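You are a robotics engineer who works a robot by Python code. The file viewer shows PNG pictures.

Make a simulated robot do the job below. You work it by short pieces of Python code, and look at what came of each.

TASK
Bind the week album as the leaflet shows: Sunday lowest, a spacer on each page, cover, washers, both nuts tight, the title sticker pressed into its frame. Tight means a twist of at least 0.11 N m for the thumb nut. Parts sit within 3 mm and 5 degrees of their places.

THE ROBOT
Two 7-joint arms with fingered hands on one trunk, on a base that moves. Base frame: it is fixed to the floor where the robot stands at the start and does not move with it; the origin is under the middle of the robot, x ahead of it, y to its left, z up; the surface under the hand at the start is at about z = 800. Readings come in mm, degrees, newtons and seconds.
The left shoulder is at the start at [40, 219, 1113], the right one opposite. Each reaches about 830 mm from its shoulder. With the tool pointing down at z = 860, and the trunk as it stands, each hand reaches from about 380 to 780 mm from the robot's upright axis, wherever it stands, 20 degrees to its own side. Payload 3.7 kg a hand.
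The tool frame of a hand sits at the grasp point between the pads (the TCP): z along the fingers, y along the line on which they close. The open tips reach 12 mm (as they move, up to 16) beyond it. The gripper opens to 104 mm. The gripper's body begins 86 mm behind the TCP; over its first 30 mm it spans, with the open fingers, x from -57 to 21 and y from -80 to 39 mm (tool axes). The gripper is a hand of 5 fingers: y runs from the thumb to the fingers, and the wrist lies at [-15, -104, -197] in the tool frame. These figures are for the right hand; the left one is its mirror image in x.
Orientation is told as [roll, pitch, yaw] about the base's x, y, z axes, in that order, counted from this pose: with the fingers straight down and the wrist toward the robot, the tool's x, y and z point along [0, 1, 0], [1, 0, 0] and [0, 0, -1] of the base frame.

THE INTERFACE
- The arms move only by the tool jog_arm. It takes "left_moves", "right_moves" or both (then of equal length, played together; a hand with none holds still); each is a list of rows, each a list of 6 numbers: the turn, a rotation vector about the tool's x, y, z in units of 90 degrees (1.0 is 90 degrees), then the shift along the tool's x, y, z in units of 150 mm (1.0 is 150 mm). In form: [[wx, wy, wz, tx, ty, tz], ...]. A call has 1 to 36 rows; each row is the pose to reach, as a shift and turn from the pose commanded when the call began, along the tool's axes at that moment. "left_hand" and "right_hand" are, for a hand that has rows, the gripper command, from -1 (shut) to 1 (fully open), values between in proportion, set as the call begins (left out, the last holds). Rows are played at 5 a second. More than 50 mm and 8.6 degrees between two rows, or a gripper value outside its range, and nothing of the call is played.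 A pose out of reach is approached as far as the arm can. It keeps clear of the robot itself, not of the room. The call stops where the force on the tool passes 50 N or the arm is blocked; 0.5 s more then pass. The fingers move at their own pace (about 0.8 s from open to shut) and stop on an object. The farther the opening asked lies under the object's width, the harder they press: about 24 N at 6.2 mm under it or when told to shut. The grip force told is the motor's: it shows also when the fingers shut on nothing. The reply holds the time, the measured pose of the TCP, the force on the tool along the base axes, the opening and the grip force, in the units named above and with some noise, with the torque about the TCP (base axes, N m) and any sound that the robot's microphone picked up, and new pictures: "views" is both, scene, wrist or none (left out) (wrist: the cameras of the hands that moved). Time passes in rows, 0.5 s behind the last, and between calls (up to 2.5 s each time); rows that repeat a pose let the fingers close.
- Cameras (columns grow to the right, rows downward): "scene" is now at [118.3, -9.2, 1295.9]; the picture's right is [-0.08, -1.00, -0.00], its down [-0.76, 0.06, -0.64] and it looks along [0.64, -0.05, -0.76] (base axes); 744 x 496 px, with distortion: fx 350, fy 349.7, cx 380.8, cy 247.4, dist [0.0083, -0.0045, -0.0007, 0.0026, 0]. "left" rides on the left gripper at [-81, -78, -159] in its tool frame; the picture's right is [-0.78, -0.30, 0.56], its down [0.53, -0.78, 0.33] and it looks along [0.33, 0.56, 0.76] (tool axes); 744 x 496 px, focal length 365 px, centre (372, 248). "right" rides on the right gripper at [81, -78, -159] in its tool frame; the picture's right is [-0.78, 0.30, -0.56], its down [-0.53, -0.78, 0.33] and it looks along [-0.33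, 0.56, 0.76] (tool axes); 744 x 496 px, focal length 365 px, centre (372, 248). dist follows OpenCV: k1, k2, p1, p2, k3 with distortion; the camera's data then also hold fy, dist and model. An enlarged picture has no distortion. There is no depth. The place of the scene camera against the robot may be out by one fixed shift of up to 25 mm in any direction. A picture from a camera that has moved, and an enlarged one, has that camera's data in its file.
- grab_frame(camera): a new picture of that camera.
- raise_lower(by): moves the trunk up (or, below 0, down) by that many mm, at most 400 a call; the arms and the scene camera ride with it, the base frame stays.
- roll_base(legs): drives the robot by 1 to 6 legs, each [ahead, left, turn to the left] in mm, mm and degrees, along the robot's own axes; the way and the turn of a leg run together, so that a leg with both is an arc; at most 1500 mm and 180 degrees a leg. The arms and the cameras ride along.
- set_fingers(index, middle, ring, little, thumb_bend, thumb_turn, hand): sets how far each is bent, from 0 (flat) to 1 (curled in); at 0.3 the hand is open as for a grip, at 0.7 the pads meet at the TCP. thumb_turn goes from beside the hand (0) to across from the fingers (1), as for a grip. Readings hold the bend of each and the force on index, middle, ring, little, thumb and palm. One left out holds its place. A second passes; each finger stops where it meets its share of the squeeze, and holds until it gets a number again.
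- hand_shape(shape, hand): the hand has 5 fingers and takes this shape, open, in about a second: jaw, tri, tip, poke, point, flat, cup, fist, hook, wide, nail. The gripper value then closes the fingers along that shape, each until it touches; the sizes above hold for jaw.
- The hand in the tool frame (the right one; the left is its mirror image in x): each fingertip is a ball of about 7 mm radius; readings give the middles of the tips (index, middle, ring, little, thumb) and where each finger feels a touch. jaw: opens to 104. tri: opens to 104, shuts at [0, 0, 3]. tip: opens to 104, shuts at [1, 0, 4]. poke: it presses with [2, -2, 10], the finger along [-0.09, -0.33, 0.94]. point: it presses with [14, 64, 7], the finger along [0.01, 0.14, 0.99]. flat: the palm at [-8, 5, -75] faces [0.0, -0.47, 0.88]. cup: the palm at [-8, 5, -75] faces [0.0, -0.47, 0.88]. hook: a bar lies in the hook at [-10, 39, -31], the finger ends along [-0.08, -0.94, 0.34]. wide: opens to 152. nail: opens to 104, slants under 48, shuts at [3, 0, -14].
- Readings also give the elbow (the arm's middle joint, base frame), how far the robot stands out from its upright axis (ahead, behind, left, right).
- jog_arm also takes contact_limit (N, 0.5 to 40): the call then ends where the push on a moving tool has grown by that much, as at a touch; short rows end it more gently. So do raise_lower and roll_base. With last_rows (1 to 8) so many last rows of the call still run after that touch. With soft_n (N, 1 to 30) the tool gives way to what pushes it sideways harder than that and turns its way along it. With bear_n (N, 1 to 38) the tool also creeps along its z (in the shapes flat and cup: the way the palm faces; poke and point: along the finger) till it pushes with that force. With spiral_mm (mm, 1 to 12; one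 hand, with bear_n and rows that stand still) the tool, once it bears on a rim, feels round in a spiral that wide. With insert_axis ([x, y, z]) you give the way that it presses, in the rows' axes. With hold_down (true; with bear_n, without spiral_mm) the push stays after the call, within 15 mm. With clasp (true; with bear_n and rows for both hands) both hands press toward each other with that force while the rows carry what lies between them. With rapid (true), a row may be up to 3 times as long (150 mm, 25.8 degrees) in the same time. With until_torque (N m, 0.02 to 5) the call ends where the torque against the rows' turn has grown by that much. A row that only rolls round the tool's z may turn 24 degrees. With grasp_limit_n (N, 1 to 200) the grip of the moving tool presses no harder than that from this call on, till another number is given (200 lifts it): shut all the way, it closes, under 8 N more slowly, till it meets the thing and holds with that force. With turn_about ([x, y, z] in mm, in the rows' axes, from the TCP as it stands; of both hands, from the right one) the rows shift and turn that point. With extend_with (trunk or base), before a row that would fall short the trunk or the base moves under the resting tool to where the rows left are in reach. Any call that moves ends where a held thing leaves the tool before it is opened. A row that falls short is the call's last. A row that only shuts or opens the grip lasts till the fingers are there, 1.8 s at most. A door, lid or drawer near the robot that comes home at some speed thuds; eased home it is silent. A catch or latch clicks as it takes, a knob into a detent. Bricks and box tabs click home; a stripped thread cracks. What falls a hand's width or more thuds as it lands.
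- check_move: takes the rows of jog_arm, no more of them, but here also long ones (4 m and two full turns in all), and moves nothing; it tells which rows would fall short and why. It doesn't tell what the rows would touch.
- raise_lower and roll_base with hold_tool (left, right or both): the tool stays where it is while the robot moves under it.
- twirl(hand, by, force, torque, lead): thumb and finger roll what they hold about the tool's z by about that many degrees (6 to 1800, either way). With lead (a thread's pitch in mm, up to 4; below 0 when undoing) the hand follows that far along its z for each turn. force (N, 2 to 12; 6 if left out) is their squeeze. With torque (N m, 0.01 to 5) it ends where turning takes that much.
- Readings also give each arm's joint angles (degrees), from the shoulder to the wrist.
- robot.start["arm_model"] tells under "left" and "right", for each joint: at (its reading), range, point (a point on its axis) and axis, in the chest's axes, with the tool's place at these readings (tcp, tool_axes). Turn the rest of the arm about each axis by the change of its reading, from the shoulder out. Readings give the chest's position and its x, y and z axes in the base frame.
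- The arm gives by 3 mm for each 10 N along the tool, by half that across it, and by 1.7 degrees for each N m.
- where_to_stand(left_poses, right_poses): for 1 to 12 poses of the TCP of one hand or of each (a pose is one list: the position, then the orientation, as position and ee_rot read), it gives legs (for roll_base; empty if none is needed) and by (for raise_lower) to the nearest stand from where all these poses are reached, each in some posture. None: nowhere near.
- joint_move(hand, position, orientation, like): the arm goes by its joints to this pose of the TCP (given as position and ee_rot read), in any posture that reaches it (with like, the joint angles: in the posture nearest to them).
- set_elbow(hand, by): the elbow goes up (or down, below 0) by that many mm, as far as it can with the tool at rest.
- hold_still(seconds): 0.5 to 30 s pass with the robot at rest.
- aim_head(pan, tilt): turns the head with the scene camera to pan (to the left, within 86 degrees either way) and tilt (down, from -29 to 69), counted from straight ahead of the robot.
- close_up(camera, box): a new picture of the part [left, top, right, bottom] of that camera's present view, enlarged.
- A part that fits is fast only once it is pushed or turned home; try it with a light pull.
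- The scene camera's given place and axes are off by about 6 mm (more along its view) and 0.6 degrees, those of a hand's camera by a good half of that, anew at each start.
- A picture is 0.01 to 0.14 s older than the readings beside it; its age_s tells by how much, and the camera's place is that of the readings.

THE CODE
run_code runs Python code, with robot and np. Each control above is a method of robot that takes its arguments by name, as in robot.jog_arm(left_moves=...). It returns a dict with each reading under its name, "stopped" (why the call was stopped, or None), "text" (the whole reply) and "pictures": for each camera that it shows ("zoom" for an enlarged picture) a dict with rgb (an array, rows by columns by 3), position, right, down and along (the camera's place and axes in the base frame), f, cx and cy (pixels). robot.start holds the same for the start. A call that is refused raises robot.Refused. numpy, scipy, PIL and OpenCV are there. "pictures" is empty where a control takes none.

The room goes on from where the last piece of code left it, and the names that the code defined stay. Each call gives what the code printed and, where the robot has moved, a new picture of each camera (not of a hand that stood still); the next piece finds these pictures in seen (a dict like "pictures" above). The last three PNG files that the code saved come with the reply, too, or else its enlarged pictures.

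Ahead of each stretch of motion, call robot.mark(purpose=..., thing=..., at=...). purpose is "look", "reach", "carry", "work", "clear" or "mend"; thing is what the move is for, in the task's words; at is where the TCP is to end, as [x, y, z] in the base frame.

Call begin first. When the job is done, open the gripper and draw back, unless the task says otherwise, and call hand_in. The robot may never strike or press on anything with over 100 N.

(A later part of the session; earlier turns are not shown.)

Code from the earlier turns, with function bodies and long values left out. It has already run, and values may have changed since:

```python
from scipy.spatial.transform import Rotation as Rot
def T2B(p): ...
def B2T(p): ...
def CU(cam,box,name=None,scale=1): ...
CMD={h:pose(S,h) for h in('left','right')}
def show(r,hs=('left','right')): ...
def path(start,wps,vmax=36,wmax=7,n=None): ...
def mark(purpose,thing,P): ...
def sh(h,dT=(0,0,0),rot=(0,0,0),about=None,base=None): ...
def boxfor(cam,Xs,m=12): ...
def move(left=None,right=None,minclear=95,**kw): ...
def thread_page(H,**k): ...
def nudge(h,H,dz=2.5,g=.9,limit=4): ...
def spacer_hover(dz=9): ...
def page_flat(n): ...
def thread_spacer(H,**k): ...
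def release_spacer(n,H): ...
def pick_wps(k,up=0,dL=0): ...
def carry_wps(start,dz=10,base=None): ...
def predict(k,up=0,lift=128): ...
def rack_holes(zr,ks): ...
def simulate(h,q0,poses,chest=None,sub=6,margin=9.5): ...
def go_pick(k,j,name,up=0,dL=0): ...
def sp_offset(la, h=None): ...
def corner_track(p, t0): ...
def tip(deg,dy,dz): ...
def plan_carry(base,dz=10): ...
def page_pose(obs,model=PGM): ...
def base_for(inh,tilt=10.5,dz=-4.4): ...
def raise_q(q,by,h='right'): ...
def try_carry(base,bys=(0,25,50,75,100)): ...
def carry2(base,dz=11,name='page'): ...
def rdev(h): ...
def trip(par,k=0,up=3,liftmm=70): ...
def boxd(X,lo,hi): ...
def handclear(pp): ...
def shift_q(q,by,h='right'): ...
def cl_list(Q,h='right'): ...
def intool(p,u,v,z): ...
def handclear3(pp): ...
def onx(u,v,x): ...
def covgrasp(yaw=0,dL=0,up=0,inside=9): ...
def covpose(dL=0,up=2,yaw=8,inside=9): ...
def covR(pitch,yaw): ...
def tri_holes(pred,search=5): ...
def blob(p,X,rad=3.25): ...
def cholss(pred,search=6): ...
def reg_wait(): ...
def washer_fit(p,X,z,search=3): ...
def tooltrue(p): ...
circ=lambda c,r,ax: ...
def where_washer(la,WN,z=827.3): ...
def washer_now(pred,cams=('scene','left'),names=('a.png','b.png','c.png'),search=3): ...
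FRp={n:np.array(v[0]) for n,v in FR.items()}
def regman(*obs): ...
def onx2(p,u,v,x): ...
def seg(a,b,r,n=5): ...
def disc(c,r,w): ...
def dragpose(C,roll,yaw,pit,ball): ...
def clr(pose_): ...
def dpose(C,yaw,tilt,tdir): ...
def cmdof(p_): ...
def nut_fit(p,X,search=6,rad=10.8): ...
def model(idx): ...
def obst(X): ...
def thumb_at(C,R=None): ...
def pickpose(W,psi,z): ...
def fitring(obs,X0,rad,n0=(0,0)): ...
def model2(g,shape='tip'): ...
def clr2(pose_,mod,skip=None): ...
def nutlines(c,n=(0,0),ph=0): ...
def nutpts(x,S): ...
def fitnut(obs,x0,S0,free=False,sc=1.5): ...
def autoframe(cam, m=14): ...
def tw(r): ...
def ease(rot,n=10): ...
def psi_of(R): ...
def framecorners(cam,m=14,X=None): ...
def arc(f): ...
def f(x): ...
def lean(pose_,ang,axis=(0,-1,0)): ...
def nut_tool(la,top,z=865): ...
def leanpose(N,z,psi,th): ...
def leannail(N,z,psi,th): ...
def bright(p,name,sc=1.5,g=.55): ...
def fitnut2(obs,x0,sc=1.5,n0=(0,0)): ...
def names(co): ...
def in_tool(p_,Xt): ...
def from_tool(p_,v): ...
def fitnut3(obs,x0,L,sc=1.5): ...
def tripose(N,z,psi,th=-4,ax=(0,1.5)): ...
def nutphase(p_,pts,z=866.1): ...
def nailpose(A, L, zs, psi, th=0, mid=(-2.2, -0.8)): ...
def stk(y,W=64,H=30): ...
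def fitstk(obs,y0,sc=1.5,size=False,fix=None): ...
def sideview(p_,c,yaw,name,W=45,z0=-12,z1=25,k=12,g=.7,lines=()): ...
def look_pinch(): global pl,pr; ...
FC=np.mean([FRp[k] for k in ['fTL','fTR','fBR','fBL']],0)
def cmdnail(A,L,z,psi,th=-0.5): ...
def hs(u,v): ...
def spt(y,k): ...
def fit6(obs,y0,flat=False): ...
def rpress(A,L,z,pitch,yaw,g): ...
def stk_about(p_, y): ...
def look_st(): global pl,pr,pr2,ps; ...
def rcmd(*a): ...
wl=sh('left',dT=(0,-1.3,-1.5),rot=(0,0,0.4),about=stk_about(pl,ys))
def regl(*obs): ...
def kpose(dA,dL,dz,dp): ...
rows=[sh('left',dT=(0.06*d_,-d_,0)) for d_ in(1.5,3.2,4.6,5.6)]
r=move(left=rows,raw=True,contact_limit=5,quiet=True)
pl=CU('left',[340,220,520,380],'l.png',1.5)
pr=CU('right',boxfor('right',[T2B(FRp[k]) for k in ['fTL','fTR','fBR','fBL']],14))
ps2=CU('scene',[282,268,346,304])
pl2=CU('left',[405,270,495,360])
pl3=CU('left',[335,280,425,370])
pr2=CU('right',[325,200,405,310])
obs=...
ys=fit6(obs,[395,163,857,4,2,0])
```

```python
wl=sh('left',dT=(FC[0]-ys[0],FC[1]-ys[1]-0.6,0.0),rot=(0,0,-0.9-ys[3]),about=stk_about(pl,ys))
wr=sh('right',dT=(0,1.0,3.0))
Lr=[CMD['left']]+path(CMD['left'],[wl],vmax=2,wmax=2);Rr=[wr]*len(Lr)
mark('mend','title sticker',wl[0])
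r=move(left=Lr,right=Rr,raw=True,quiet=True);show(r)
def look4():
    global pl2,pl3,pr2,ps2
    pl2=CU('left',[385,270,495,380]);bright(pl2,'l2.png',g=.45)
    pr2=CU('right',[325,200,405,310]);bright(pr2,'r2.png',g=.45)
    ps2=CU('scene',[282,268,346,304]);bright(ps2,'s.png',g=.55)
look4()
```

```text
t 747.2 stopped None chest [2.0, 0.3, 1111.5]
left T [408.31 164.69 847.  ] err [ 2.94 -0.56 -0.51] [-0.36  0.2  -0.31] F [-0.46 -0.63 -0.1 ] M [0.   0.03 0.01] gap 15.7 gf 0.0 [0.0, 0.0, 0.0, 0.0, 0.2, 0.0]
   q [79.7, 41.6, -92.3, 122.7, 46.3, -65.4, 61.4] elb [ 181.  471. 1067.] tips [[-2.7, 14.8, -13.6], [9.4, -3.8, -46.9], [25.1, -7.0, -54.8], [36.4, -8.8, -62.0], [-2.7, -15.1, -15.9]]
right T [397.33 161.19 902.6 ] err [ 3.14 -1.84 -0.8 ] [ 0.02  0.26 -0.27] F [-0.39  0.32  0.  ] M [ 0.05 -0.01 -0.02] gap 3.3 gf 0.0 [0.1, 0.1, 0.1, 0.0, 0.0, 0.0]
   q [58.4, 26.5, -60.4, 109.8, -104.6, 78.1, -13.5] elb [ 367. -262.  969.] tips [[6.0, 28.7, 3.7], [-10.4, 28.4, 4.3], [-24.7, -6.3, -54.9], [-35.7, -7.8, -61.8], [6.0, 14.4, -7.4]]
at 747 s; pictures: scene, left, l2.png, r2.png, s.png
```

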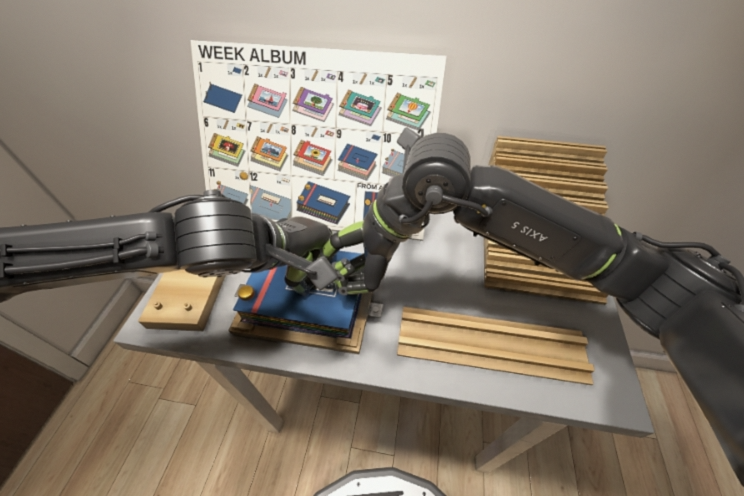

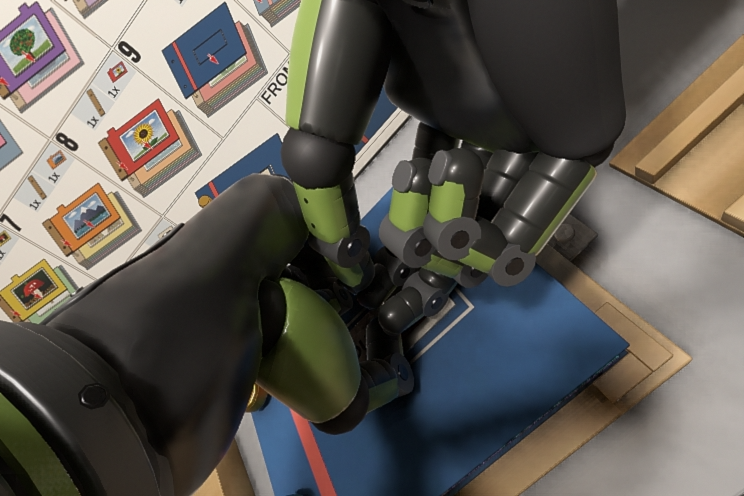

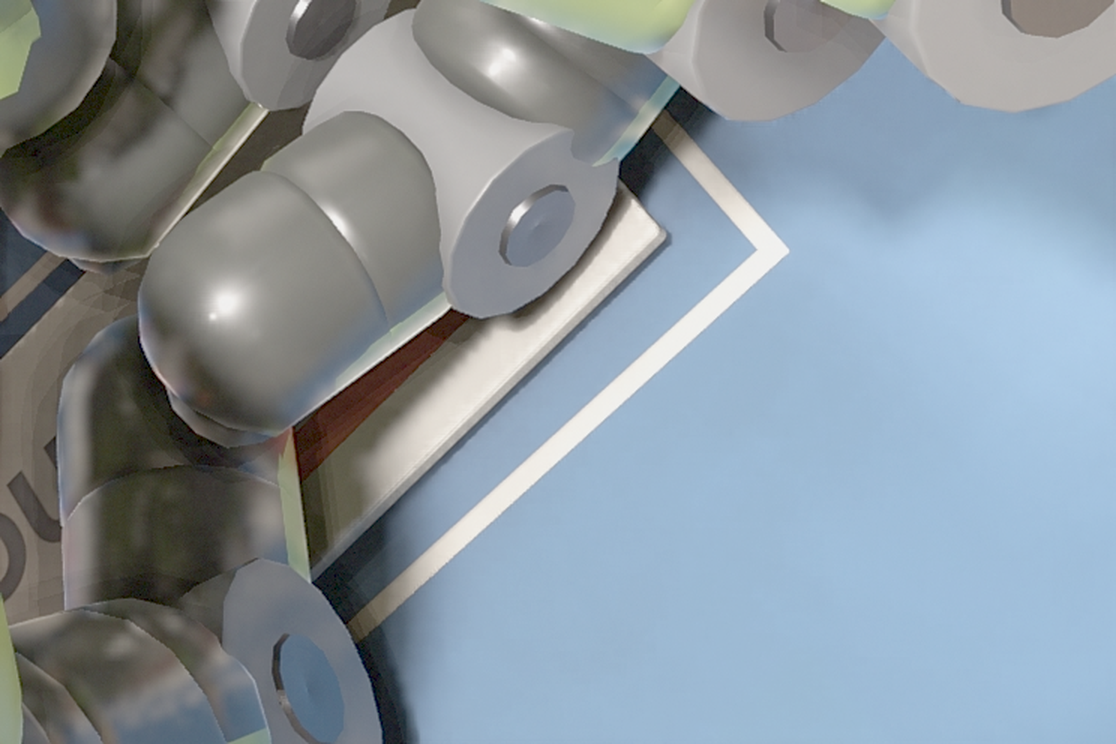

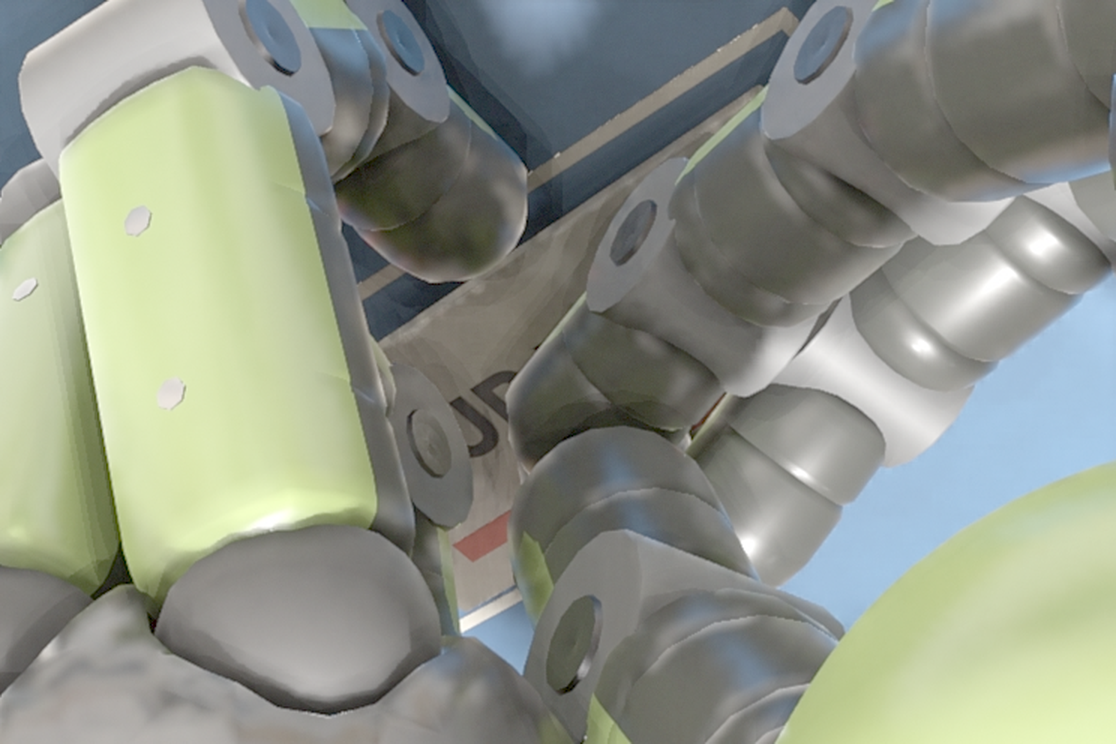

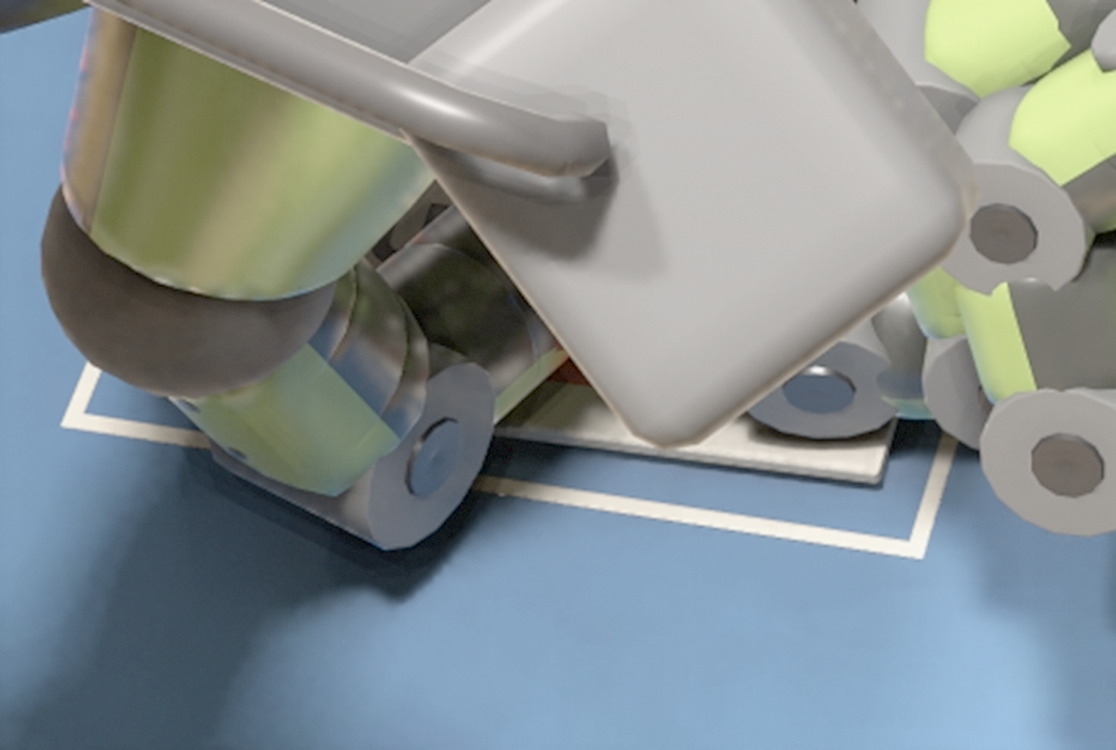

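```python
regl((pl2,'fBR',790,251),(pl2,'fBR-fBL',358,642),(pl2,'fBR-fTR',668,113),(pl2,'fTL-fTR',48,253))
regl((pr2,'fTR',783,8),(pr2,'fTL-fTR',530,173),(pr2,'fTL-fTR',358,288),(pr2,'fBR-fBL',464,632))
regl((ps2,'fBR',923,559),(ps2,'fBL',61,427))
obs=[(pl2,'NR',662,234),(pl2,'NR-NL',315,570),(pl2,'FR-FL',2,358),(pl2,'FR-FL',82,275),
(pr2,'rTL',453,546),(pr2,'rBL',471,562),(pr2,'FR-FL',400,334),(pr2,'FR',757,92),(pr2,'NR-NL',462,620),
(ps2,'NR',877,474),(ps2,'NR-NL',500,428)]
ys=fit6(obs,[395,167,857,0,1,0]);print(in_tool(pl2,ys[:3]),B2T(from_tool(pl2,[0,0,0])))
print([spt(ys,k).round(1) for k in('FR','NR','NL','FL')])
print(B2T(from_tool(pr2,[-10.8,49.8,-4.6])))
```

```text
left [-0.38  0.4  -0.79 -0.1  -0.09 -0.18] [-0.2 -0.2  0.4 -0.   0.2]
right [-1.05  0.57 -0.91 -0.17 -0.14  0.05] [-0.  -0.  -0.5  0.8  0.4]
scene [-0.08  0.04 -0.15 -0.01 -0.01 -0.  ] [ 0.4  0.  -0.5  0. ]
sticker A,L,z,yaw,rollA,pitchL [394.42 167.55 856.09   0.75   0.86   0.85] rms 0.15 off [-0.17 -0.4   2.49]
[ -2.79 -11.15  -9.67] [405.96 167.34 846.48]
[array([409.8, 135.8, 855.4]), array([379.8, 135.4, 855.8]), array([379. , 199.3, 856.8]), array([409. , 199.7, 856.3])]
[389.96 141.71 859.25]
at 747 s; pictures: none, as the robot has not moved
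```

```python
Pa,Ra=CMD['right'];dn=[float(v) for v in Ra.T@np.array([0,0,-1.])]
mark('work','title sticker',Pa-[0,0,4.5])
rows=[sh('right',dT=(0,0,-d_)) for d_ in(1.5,2.5,2.5,2.5,2.5,2.5,2.5)]
r=move(right=rows,raw=True,bear_n=8,insert_axis=dn,hold_down=True,quiet=True);show(r);print(r['right_mean force'],[l for l in r['text'].split('\n') if 'hold' in l or 'sound' in l or 'push' in l])
look4()
```

```text
STOP: None
t 748.9 stopped None chest [2.3, 1.2, 1112.5]
left T [408.29 164.79 846.5 ] err [ 2.92 -0.47 -1.01] [-0.32 -0.02 -0.31] F [ 0.46  0.22 -0.9 ] M [ 0.02 -0.04  0.04] gap 16.1 gf 0.0 [0.0, 0.1, 0.0, 0.1, 1.0, 0.1]
   q [79.6, 41.6, -92.4, 122.6, 46.2, -65.4, 61.4] elb [ 181.  471. 1067.] tips [[-2.7, 14.8, -13.6], [9.4, -3.8, -46.9], [25.1, -7.0, -54.8], [36.4, -8.8, -62.0], [-2.8, -16.1, -15.5]]
right T [398.26 162.03 897.4 ] err [ 3.7 -0.6  0.1] [ 0.02  0.26 -0.17] F [-0.85 -0.31  9.6 ] M [-0.28  0.02 -0.04] gap 3.3 gf 3.5 [0.0, 8.2, 0.0, 0.0, 0.0, 0.1]
   q [58.2, 26.4, -60.8, 109.5, -104.9, 77.9, -13.7] elb [ 366. -265.  968.] tips [[6.0, 28.7, 3.7], [-11.4, 26.7, 4.3], [-24.7, -6.3, -54.9], [-35.7, -7.8, -61.8], [6.0, 14.4, -7.4]]
  >> left_touch: [-, -, -, -, [-6.4, -18.5, -7.5]]
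  >> right_touch: [-, [-11.2, 49.3, -7.9], -, -, -]
[-0.23, -0.4, 9.01] []
at 749 s; pictures: scene, right, l2.png, r2.png, s.png
```

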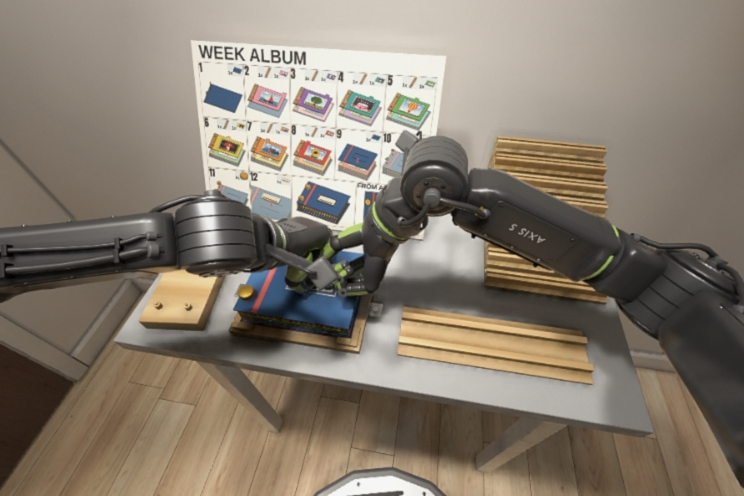

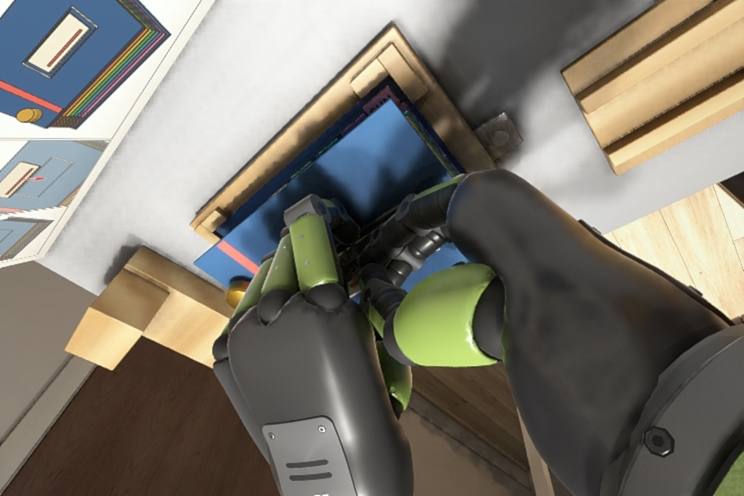

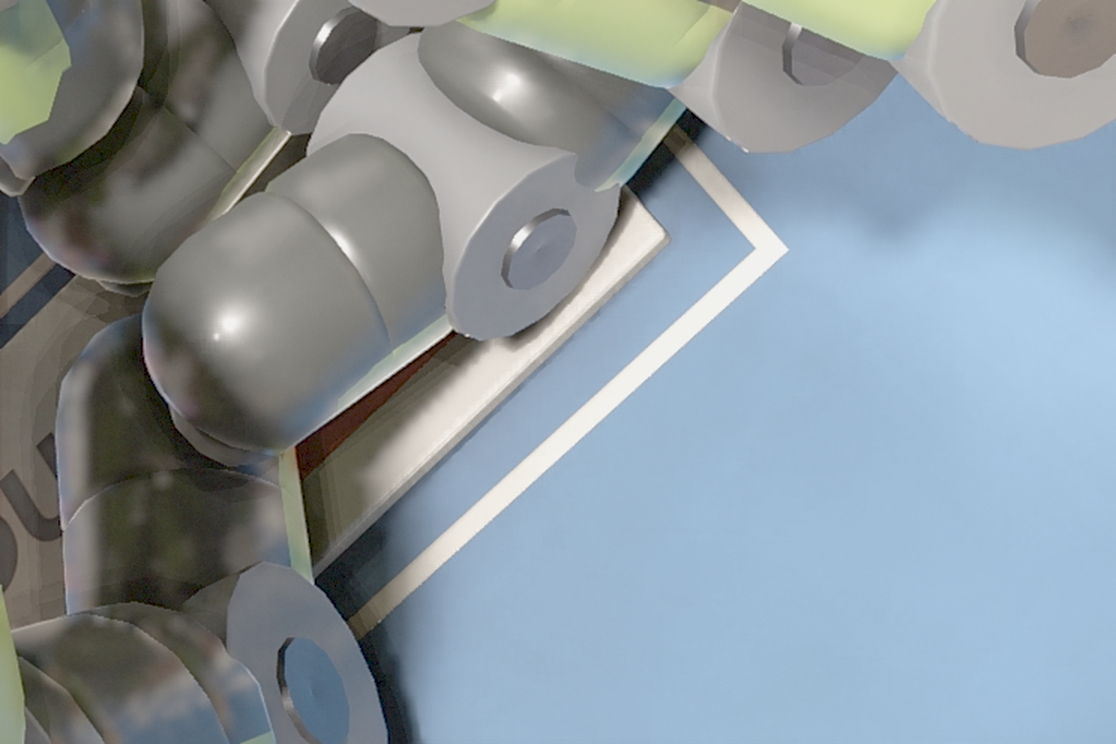

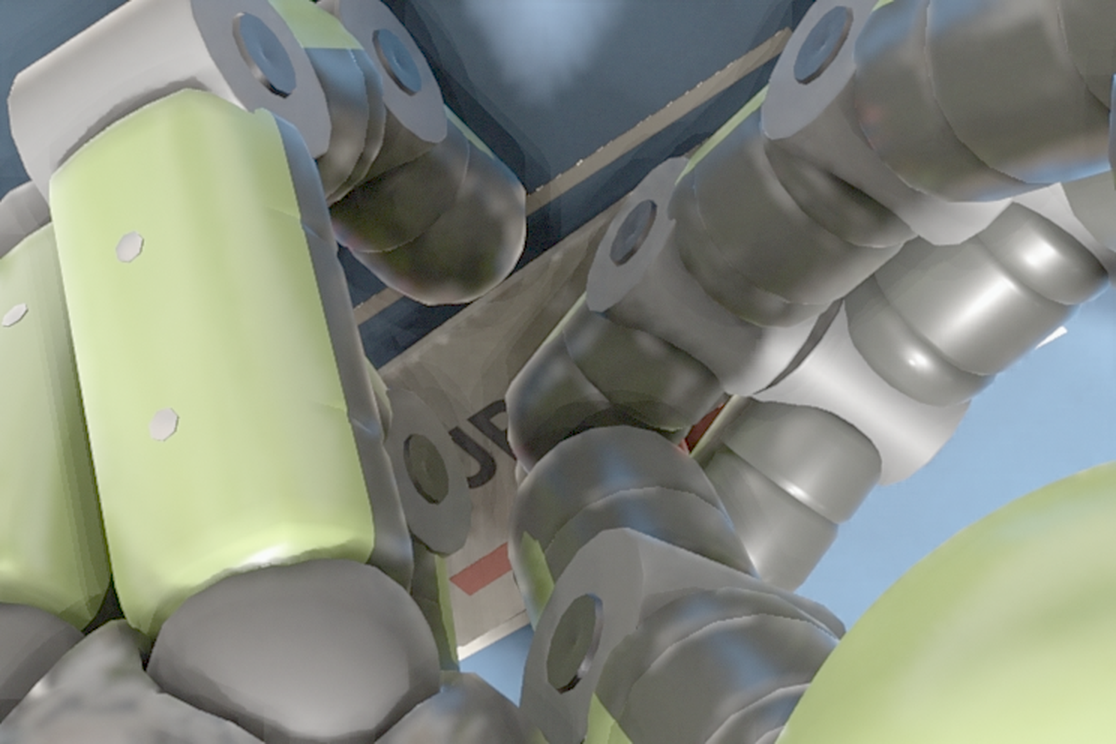

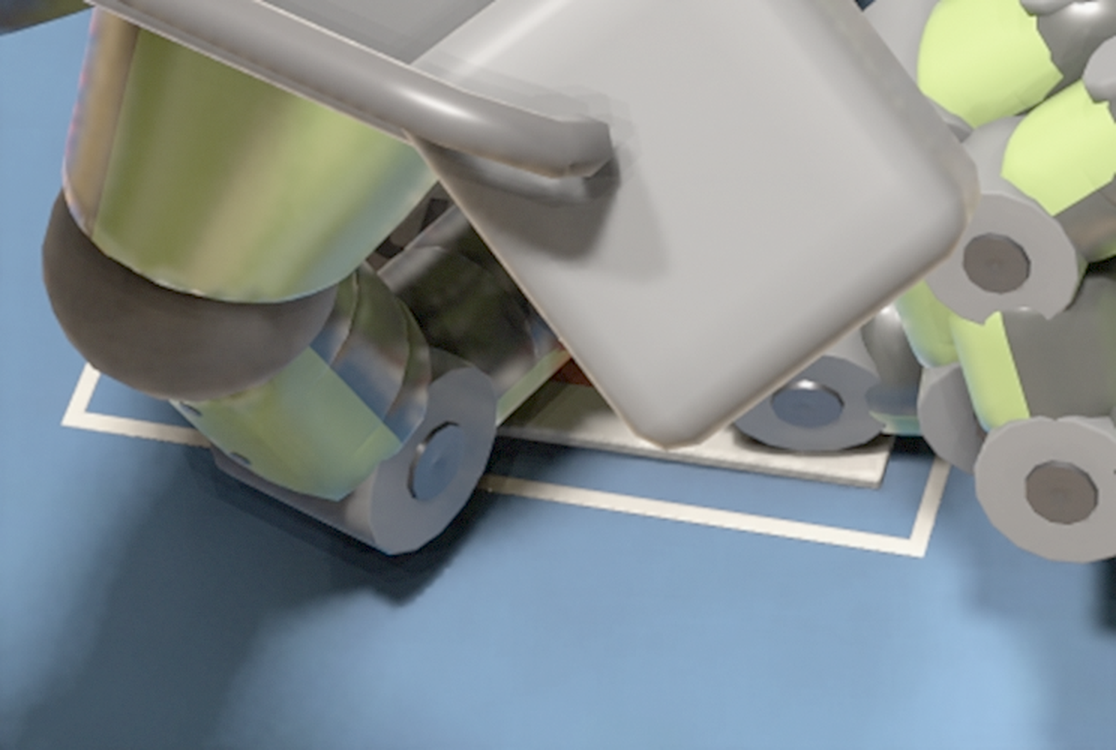

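```python
base_l=CMD['left']
def slide(d_): return sh('left',dT=(-0.06*d_,d_,-0.6*min(1,d_/3)),base=base_l)
rows=[slide(d_) for d_ in(1.5,4,7.5,11,14)]
mark('clear','title sticker',slide(42)[0])
r=move(left=rows,raw=True,contact_limit=4,quiet=True);show(r)
look4()
```

```text
t 750.4 stopped None chest [2.1, 1.1, 1112.6]
left T [406.75 178.72 848.3 ] err [ 2.21 -0.54  1.39] [-0.36  0.2  -0.21] F [ 0.06 -1.53  2.7 ] M [-0.    0.1  -0.02] gap 16.1 gf 0.0 [0.1, 0.0, 0.1, 0.0, 2.5, 0.0]
   q [79.8, 44.0, -92.1, 122.9, 47.3, -64.1, 59.4] elb [ 167.  479. 1068.] tips [[-2.7, 14.8, -13.6], [9.4, -3.8, -46.9], [25.1, -7.0, -54.8], [36.4, -8.8, -62.0], [-2.7, -15.1, -16.8]]
right T [398.45 162.08 897.6 ] err [ 3.89 -0.55  0.3 ] [ 0.32  0.27 -0.26] F [0.3  1.72 8.3 ] M [-0.21  0.03  0.01] gap 3.3 gf 3.8 [0.1, 7.7, 0.0, 0.0, 0.0, 0.1]
   q [58.1, 26.4, -60.8, 109.5, -105.0, 77.7, -13.8] elb [ 366. -266.  966.] tips [[6.0, 28.7, 3.7], [-11.2, 28.0, 4.7], [-24.7, -6.3, -54.9], [-35.7, -7.8, -61.8], [6.0, 14.4, -7.4]]
  >> left_touch: [-, -, -, -, [-0.2, -15.9, -7.5]]
  >> right_touch: [-, [-11.1, 49.7, -8.3], -, -, -]
at 750 s; pictures: scene, left, l2.png, r2.png, s.png
```

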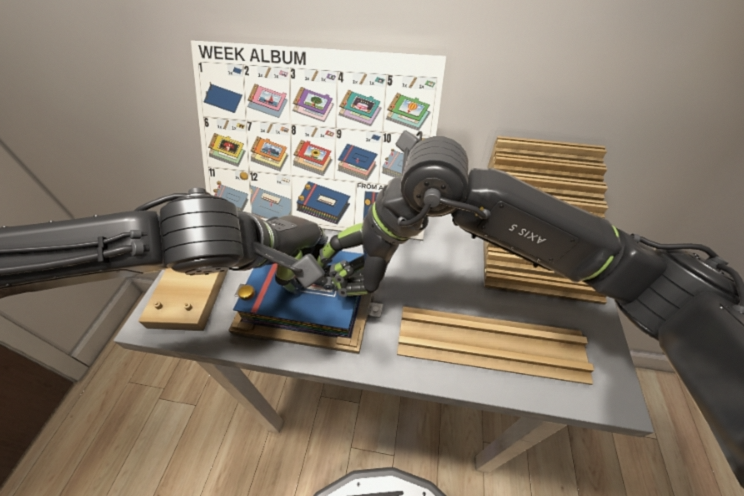

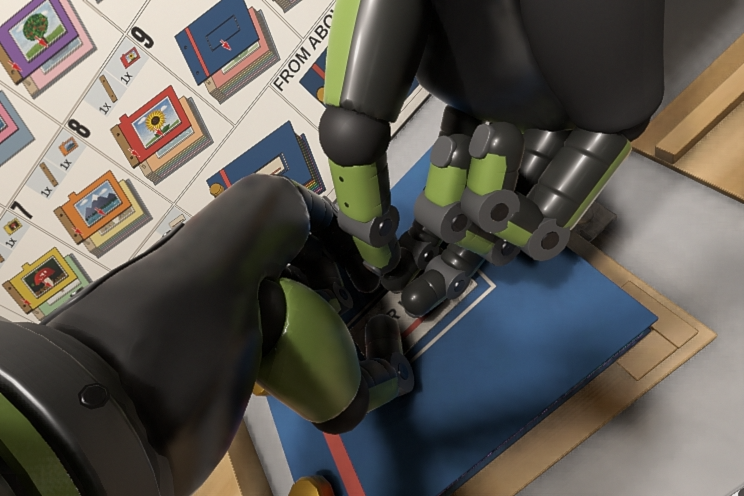

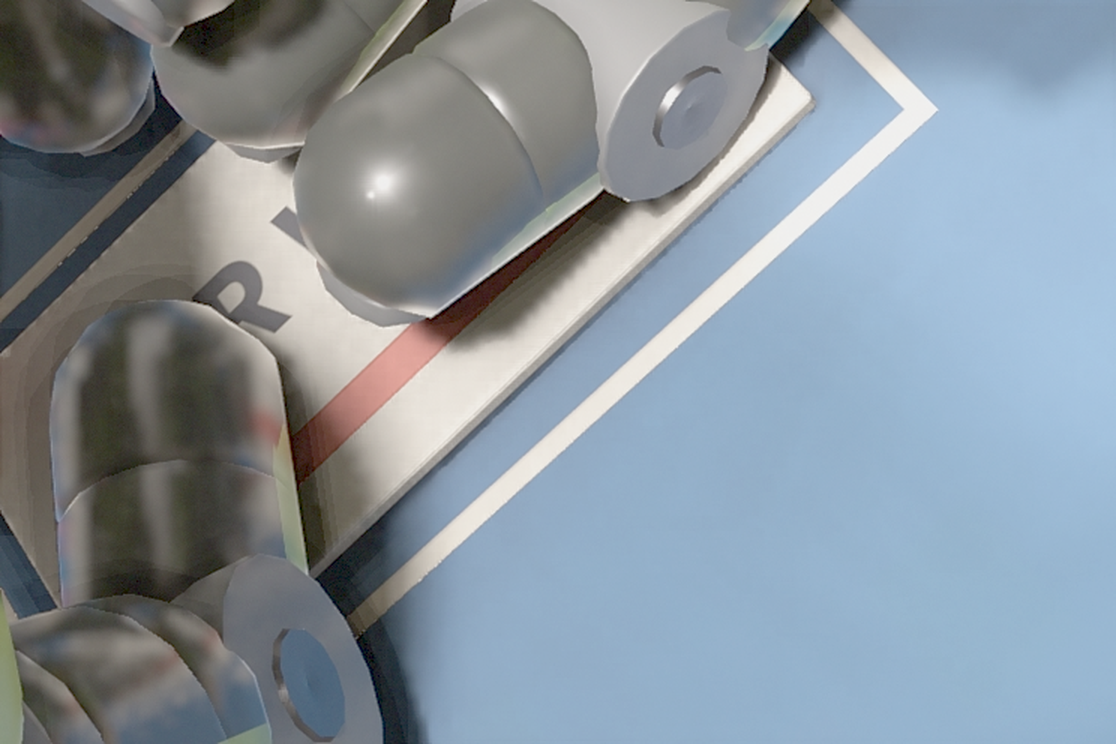

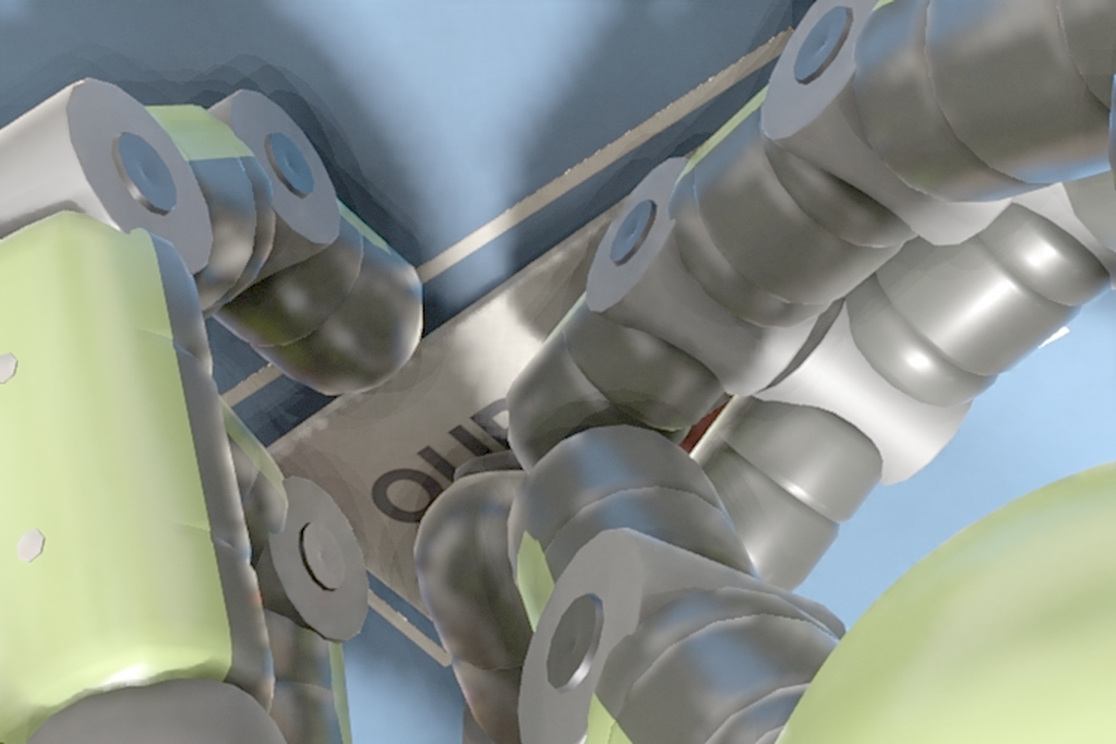

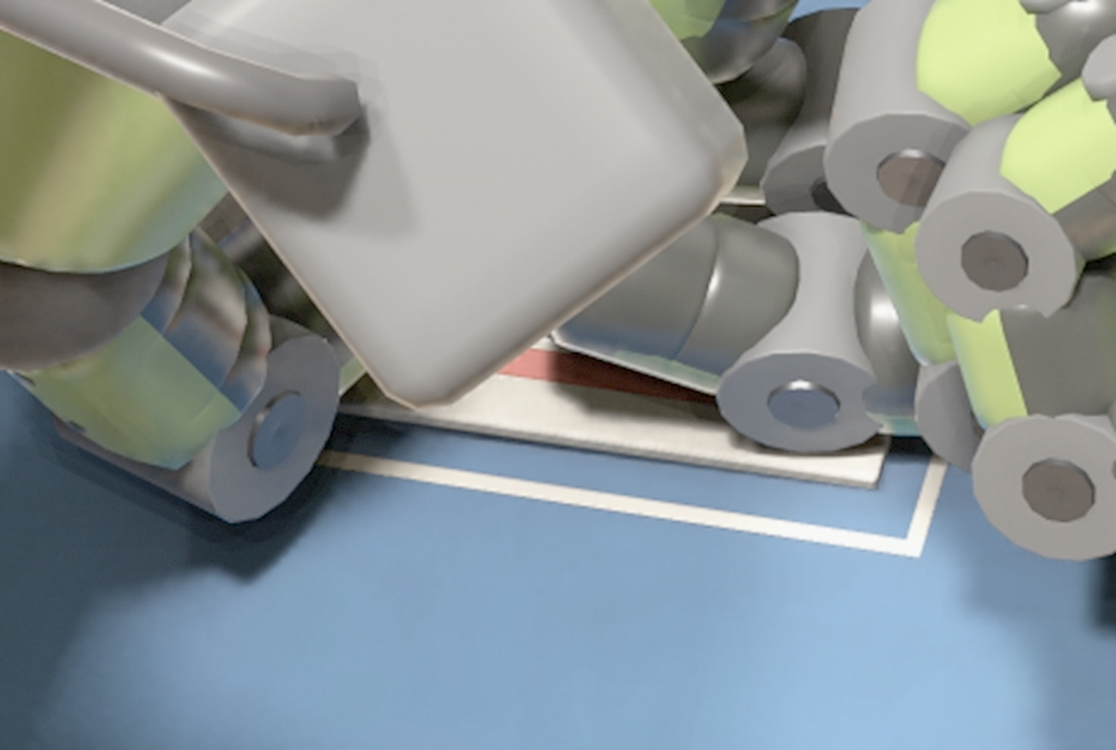

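```python
a=CU('right',[325,255,375,305]);bright(a,'r2.png',g=.4)
pl3=CU('left',[345,290,435,380]);bright(pl3,'l3.png',g=.4)
regl((pl2,'fBR',939,109),(pl2,'fBR-fBL',360,634),(pl2,'fBR-fTR',830,2),(pl2,'fTL-fTR',180,124),(pl2,'fTL-fTR',2,297))
regl((pr2,'fTL-fTR',785,28),(pr2,'fTL-fTR',420,268),(pr2,'fTL-fTR',222,397),(pr2,'fBR',1069,331),(pr2,'fTL-fBL',445,668),(pr2,'fTL-fBL',369,604))
regl((ps2,'fBR',920,557),(ps2,'fBR-fBL',320,466))
obs=[(pl2,'NR',810,100),(pl2,'NR-NL',312,566),(pl2,'FR-FL',2,355),(pl2,'FR-FL',213,143),(pl2,'FL-NL',2,510),(pl2,'FL-NL',55,603),(pl2,'rTR-rTL',292,437),(pl2,'rBR-rBL',298,484),
(pr2,'FR-FL',270,451),(pr2,'FR-FL',610,216),(pr2,'FL-NL',370,573),(pr2,'FL-NL',415,610),
(ps2,'NR',874,478),(ps2,'NR-NL',345,406)]
ys=fit6(obs,[395,167,857,0,1,0]);print(in_tool(pl2,ys[:3]),B2T(from_tool(pl2,[0,0,0])))
print([spt(ys,k).round(1) for k in('FR','NR','NL','FL')])
```

```text
left [-0.23  0.91 -0.53 -0.1   0.01 -0.18] [-0.8  0.5  0.3 -0.9  0.5 -0.4]
right [-0.83  0.99  0.07 -0.05 -0.17  0.11] [-0.3  0.3 -0.  -0.   0.1  0.6 -0.6]
scene [ 0.01 -0.06  0.01  0.01  0.    0.  ] [-0.   0.2 -0.2]
sticker A,L,z,yaw,rollA,pitchL [394.5  167.68 856.19   0.61   1.85   0.17] rms 0.12 off [-0.1  -0.27  2.59]
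[-15.1   -7.15  -8.25] [405.25 180.41 847.86]
[array([409.8, 135.9, 855.1]), array([379.8, 135.5, 855.2]), array([379.2, 199.5, 857.3]), array([409.2, 199.8, 857.2])]
at 750 s; pictures: r2.png, l3.png
```

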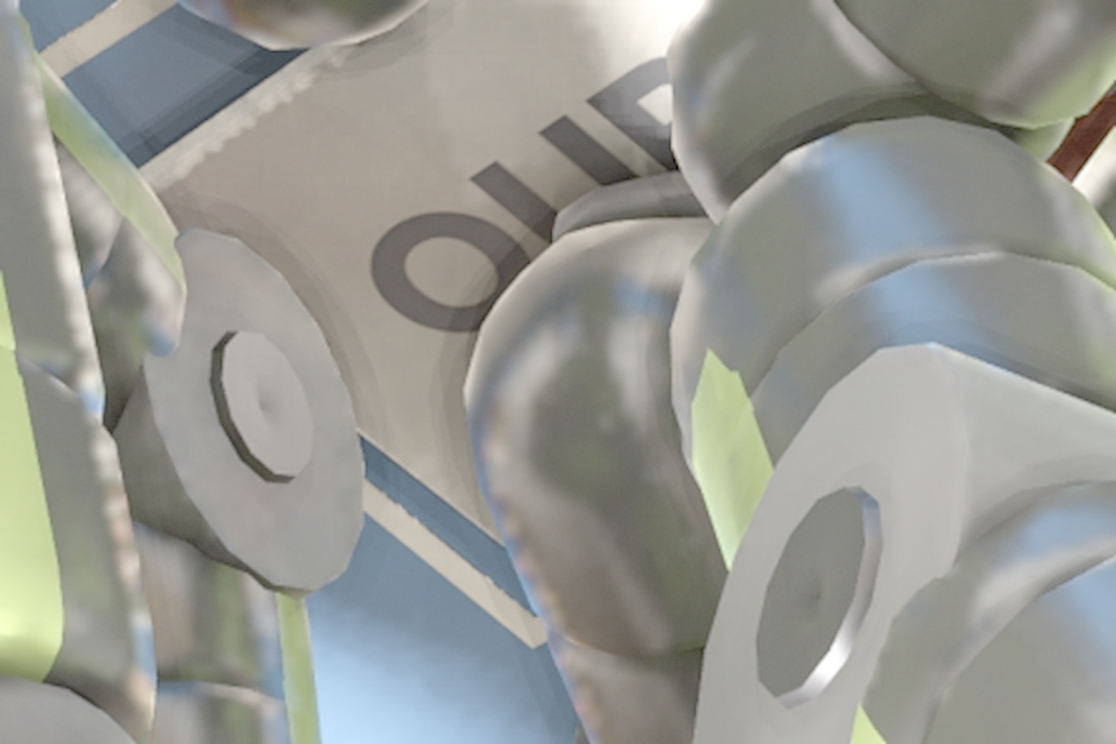

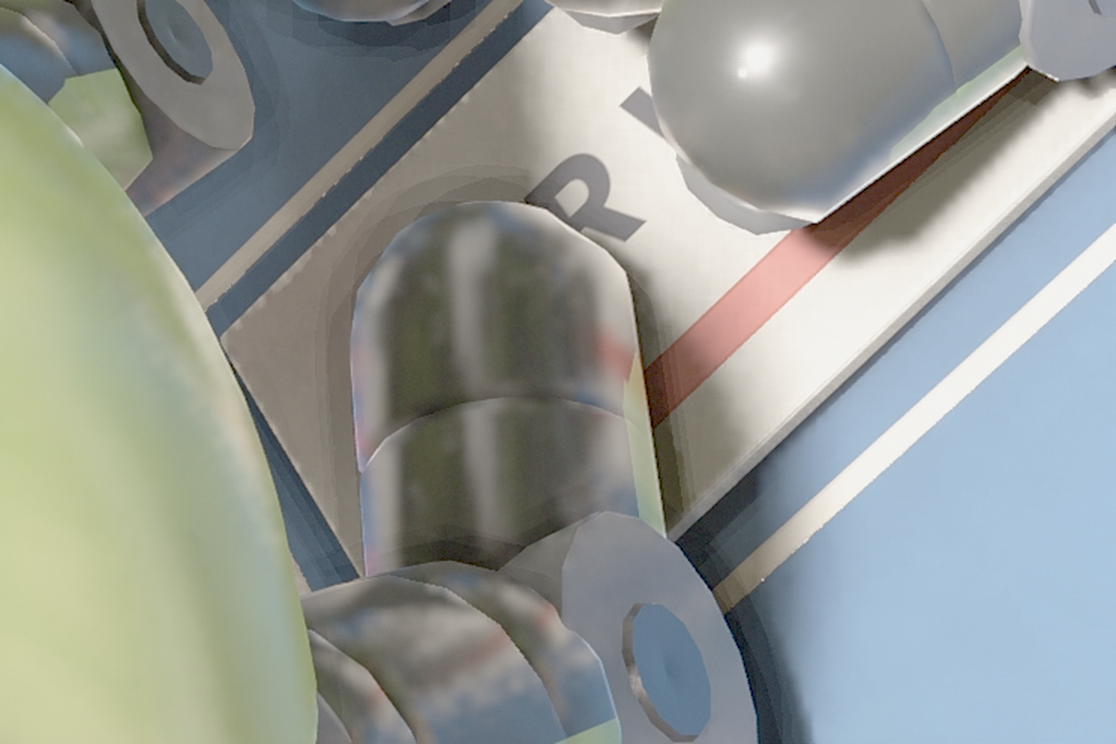

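```python
Pa,Ra=CMD['left'];tn=np.array([-1,-15.5,-7.8])
def tiltp(a_,dz):
    Rn=Ra@Rot.from_rotvec(np.radians([a_,0,0])).as_matrix();return (Pa+Ra@tn-Rn@tn+[0,0,dz],Rn)
rows=[tiltp(-1,0),tiltp(-2,0)]+[tiltp(-3,0)]*8
mark('work','title sticker',rows[-1][0]-[0,0,2])
r=move(left=rows,raw=True,bear_n=14,quiet=True);show(r);print(r['left_mean force'],[l for l in r['text'].split('\n') if 'hold' in l or 'sound' in l or 'push' in l])
look4()
```

```text
STOP: None
t 752.9 stopped None chest [-0.0, 1.3, 1110.7]
left T [408.08 178.32 846.6 ] err [ 3.5  1.3 -0.9] [-0.25 -0.22 -0.42] F [-2.69  0.89 14.6 ] M [ 0.06  0.22 -0.01] gap 16.1 gf 0.0 [0.0, 0.1, 0.0, 0.0, 14.6, 0.1]
   q [78.1, 45.2, -92.0, 124.2, 42.7, -62.4, 60.9] elb [ 165.  483. 1061.] tips [[-2.7, 14.8, -13.6], [9.4, -3.8, -46.9], [25.1, -7.0, -54.8], [36.4, -8.8, -62.0], [-1.6, -15.0, -15.5]]
right T [397.05 162.77 899.6 ] err [2.49 0.13 2.3 ] [ 0.33  0.2  -0.15] F [1.85 0.45 8.5 ] M [-0.23 -0.03  0.07] gap 3.3 gf 4.1 [0.0, 8.2, 0.0, 0.1, 0.0, 0.0]
   q [58.1, 26.3, -60.7, 109.3, -104.9, 77.7, -13.9] elb [ 364. -266.  966.] tips [[6.0, 28.7, 3.7], [-11.2, 28.0, 4.7], [-24.7, -6.3, -54.9], [-35.7, -7.8, -61.8], [6.0, 14.4, -7.4]]
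  >> left_touch: [-, -, -, -, [-0.1, -15.8, -7.8]]
  >> right_touch: [-, [-10.7, 51.1, -10.2], -, -, -]
[-2.0, 1.32, 14.13] []
at 753 s; pictures: scene, left, l2.png, r2.png, s.png
```

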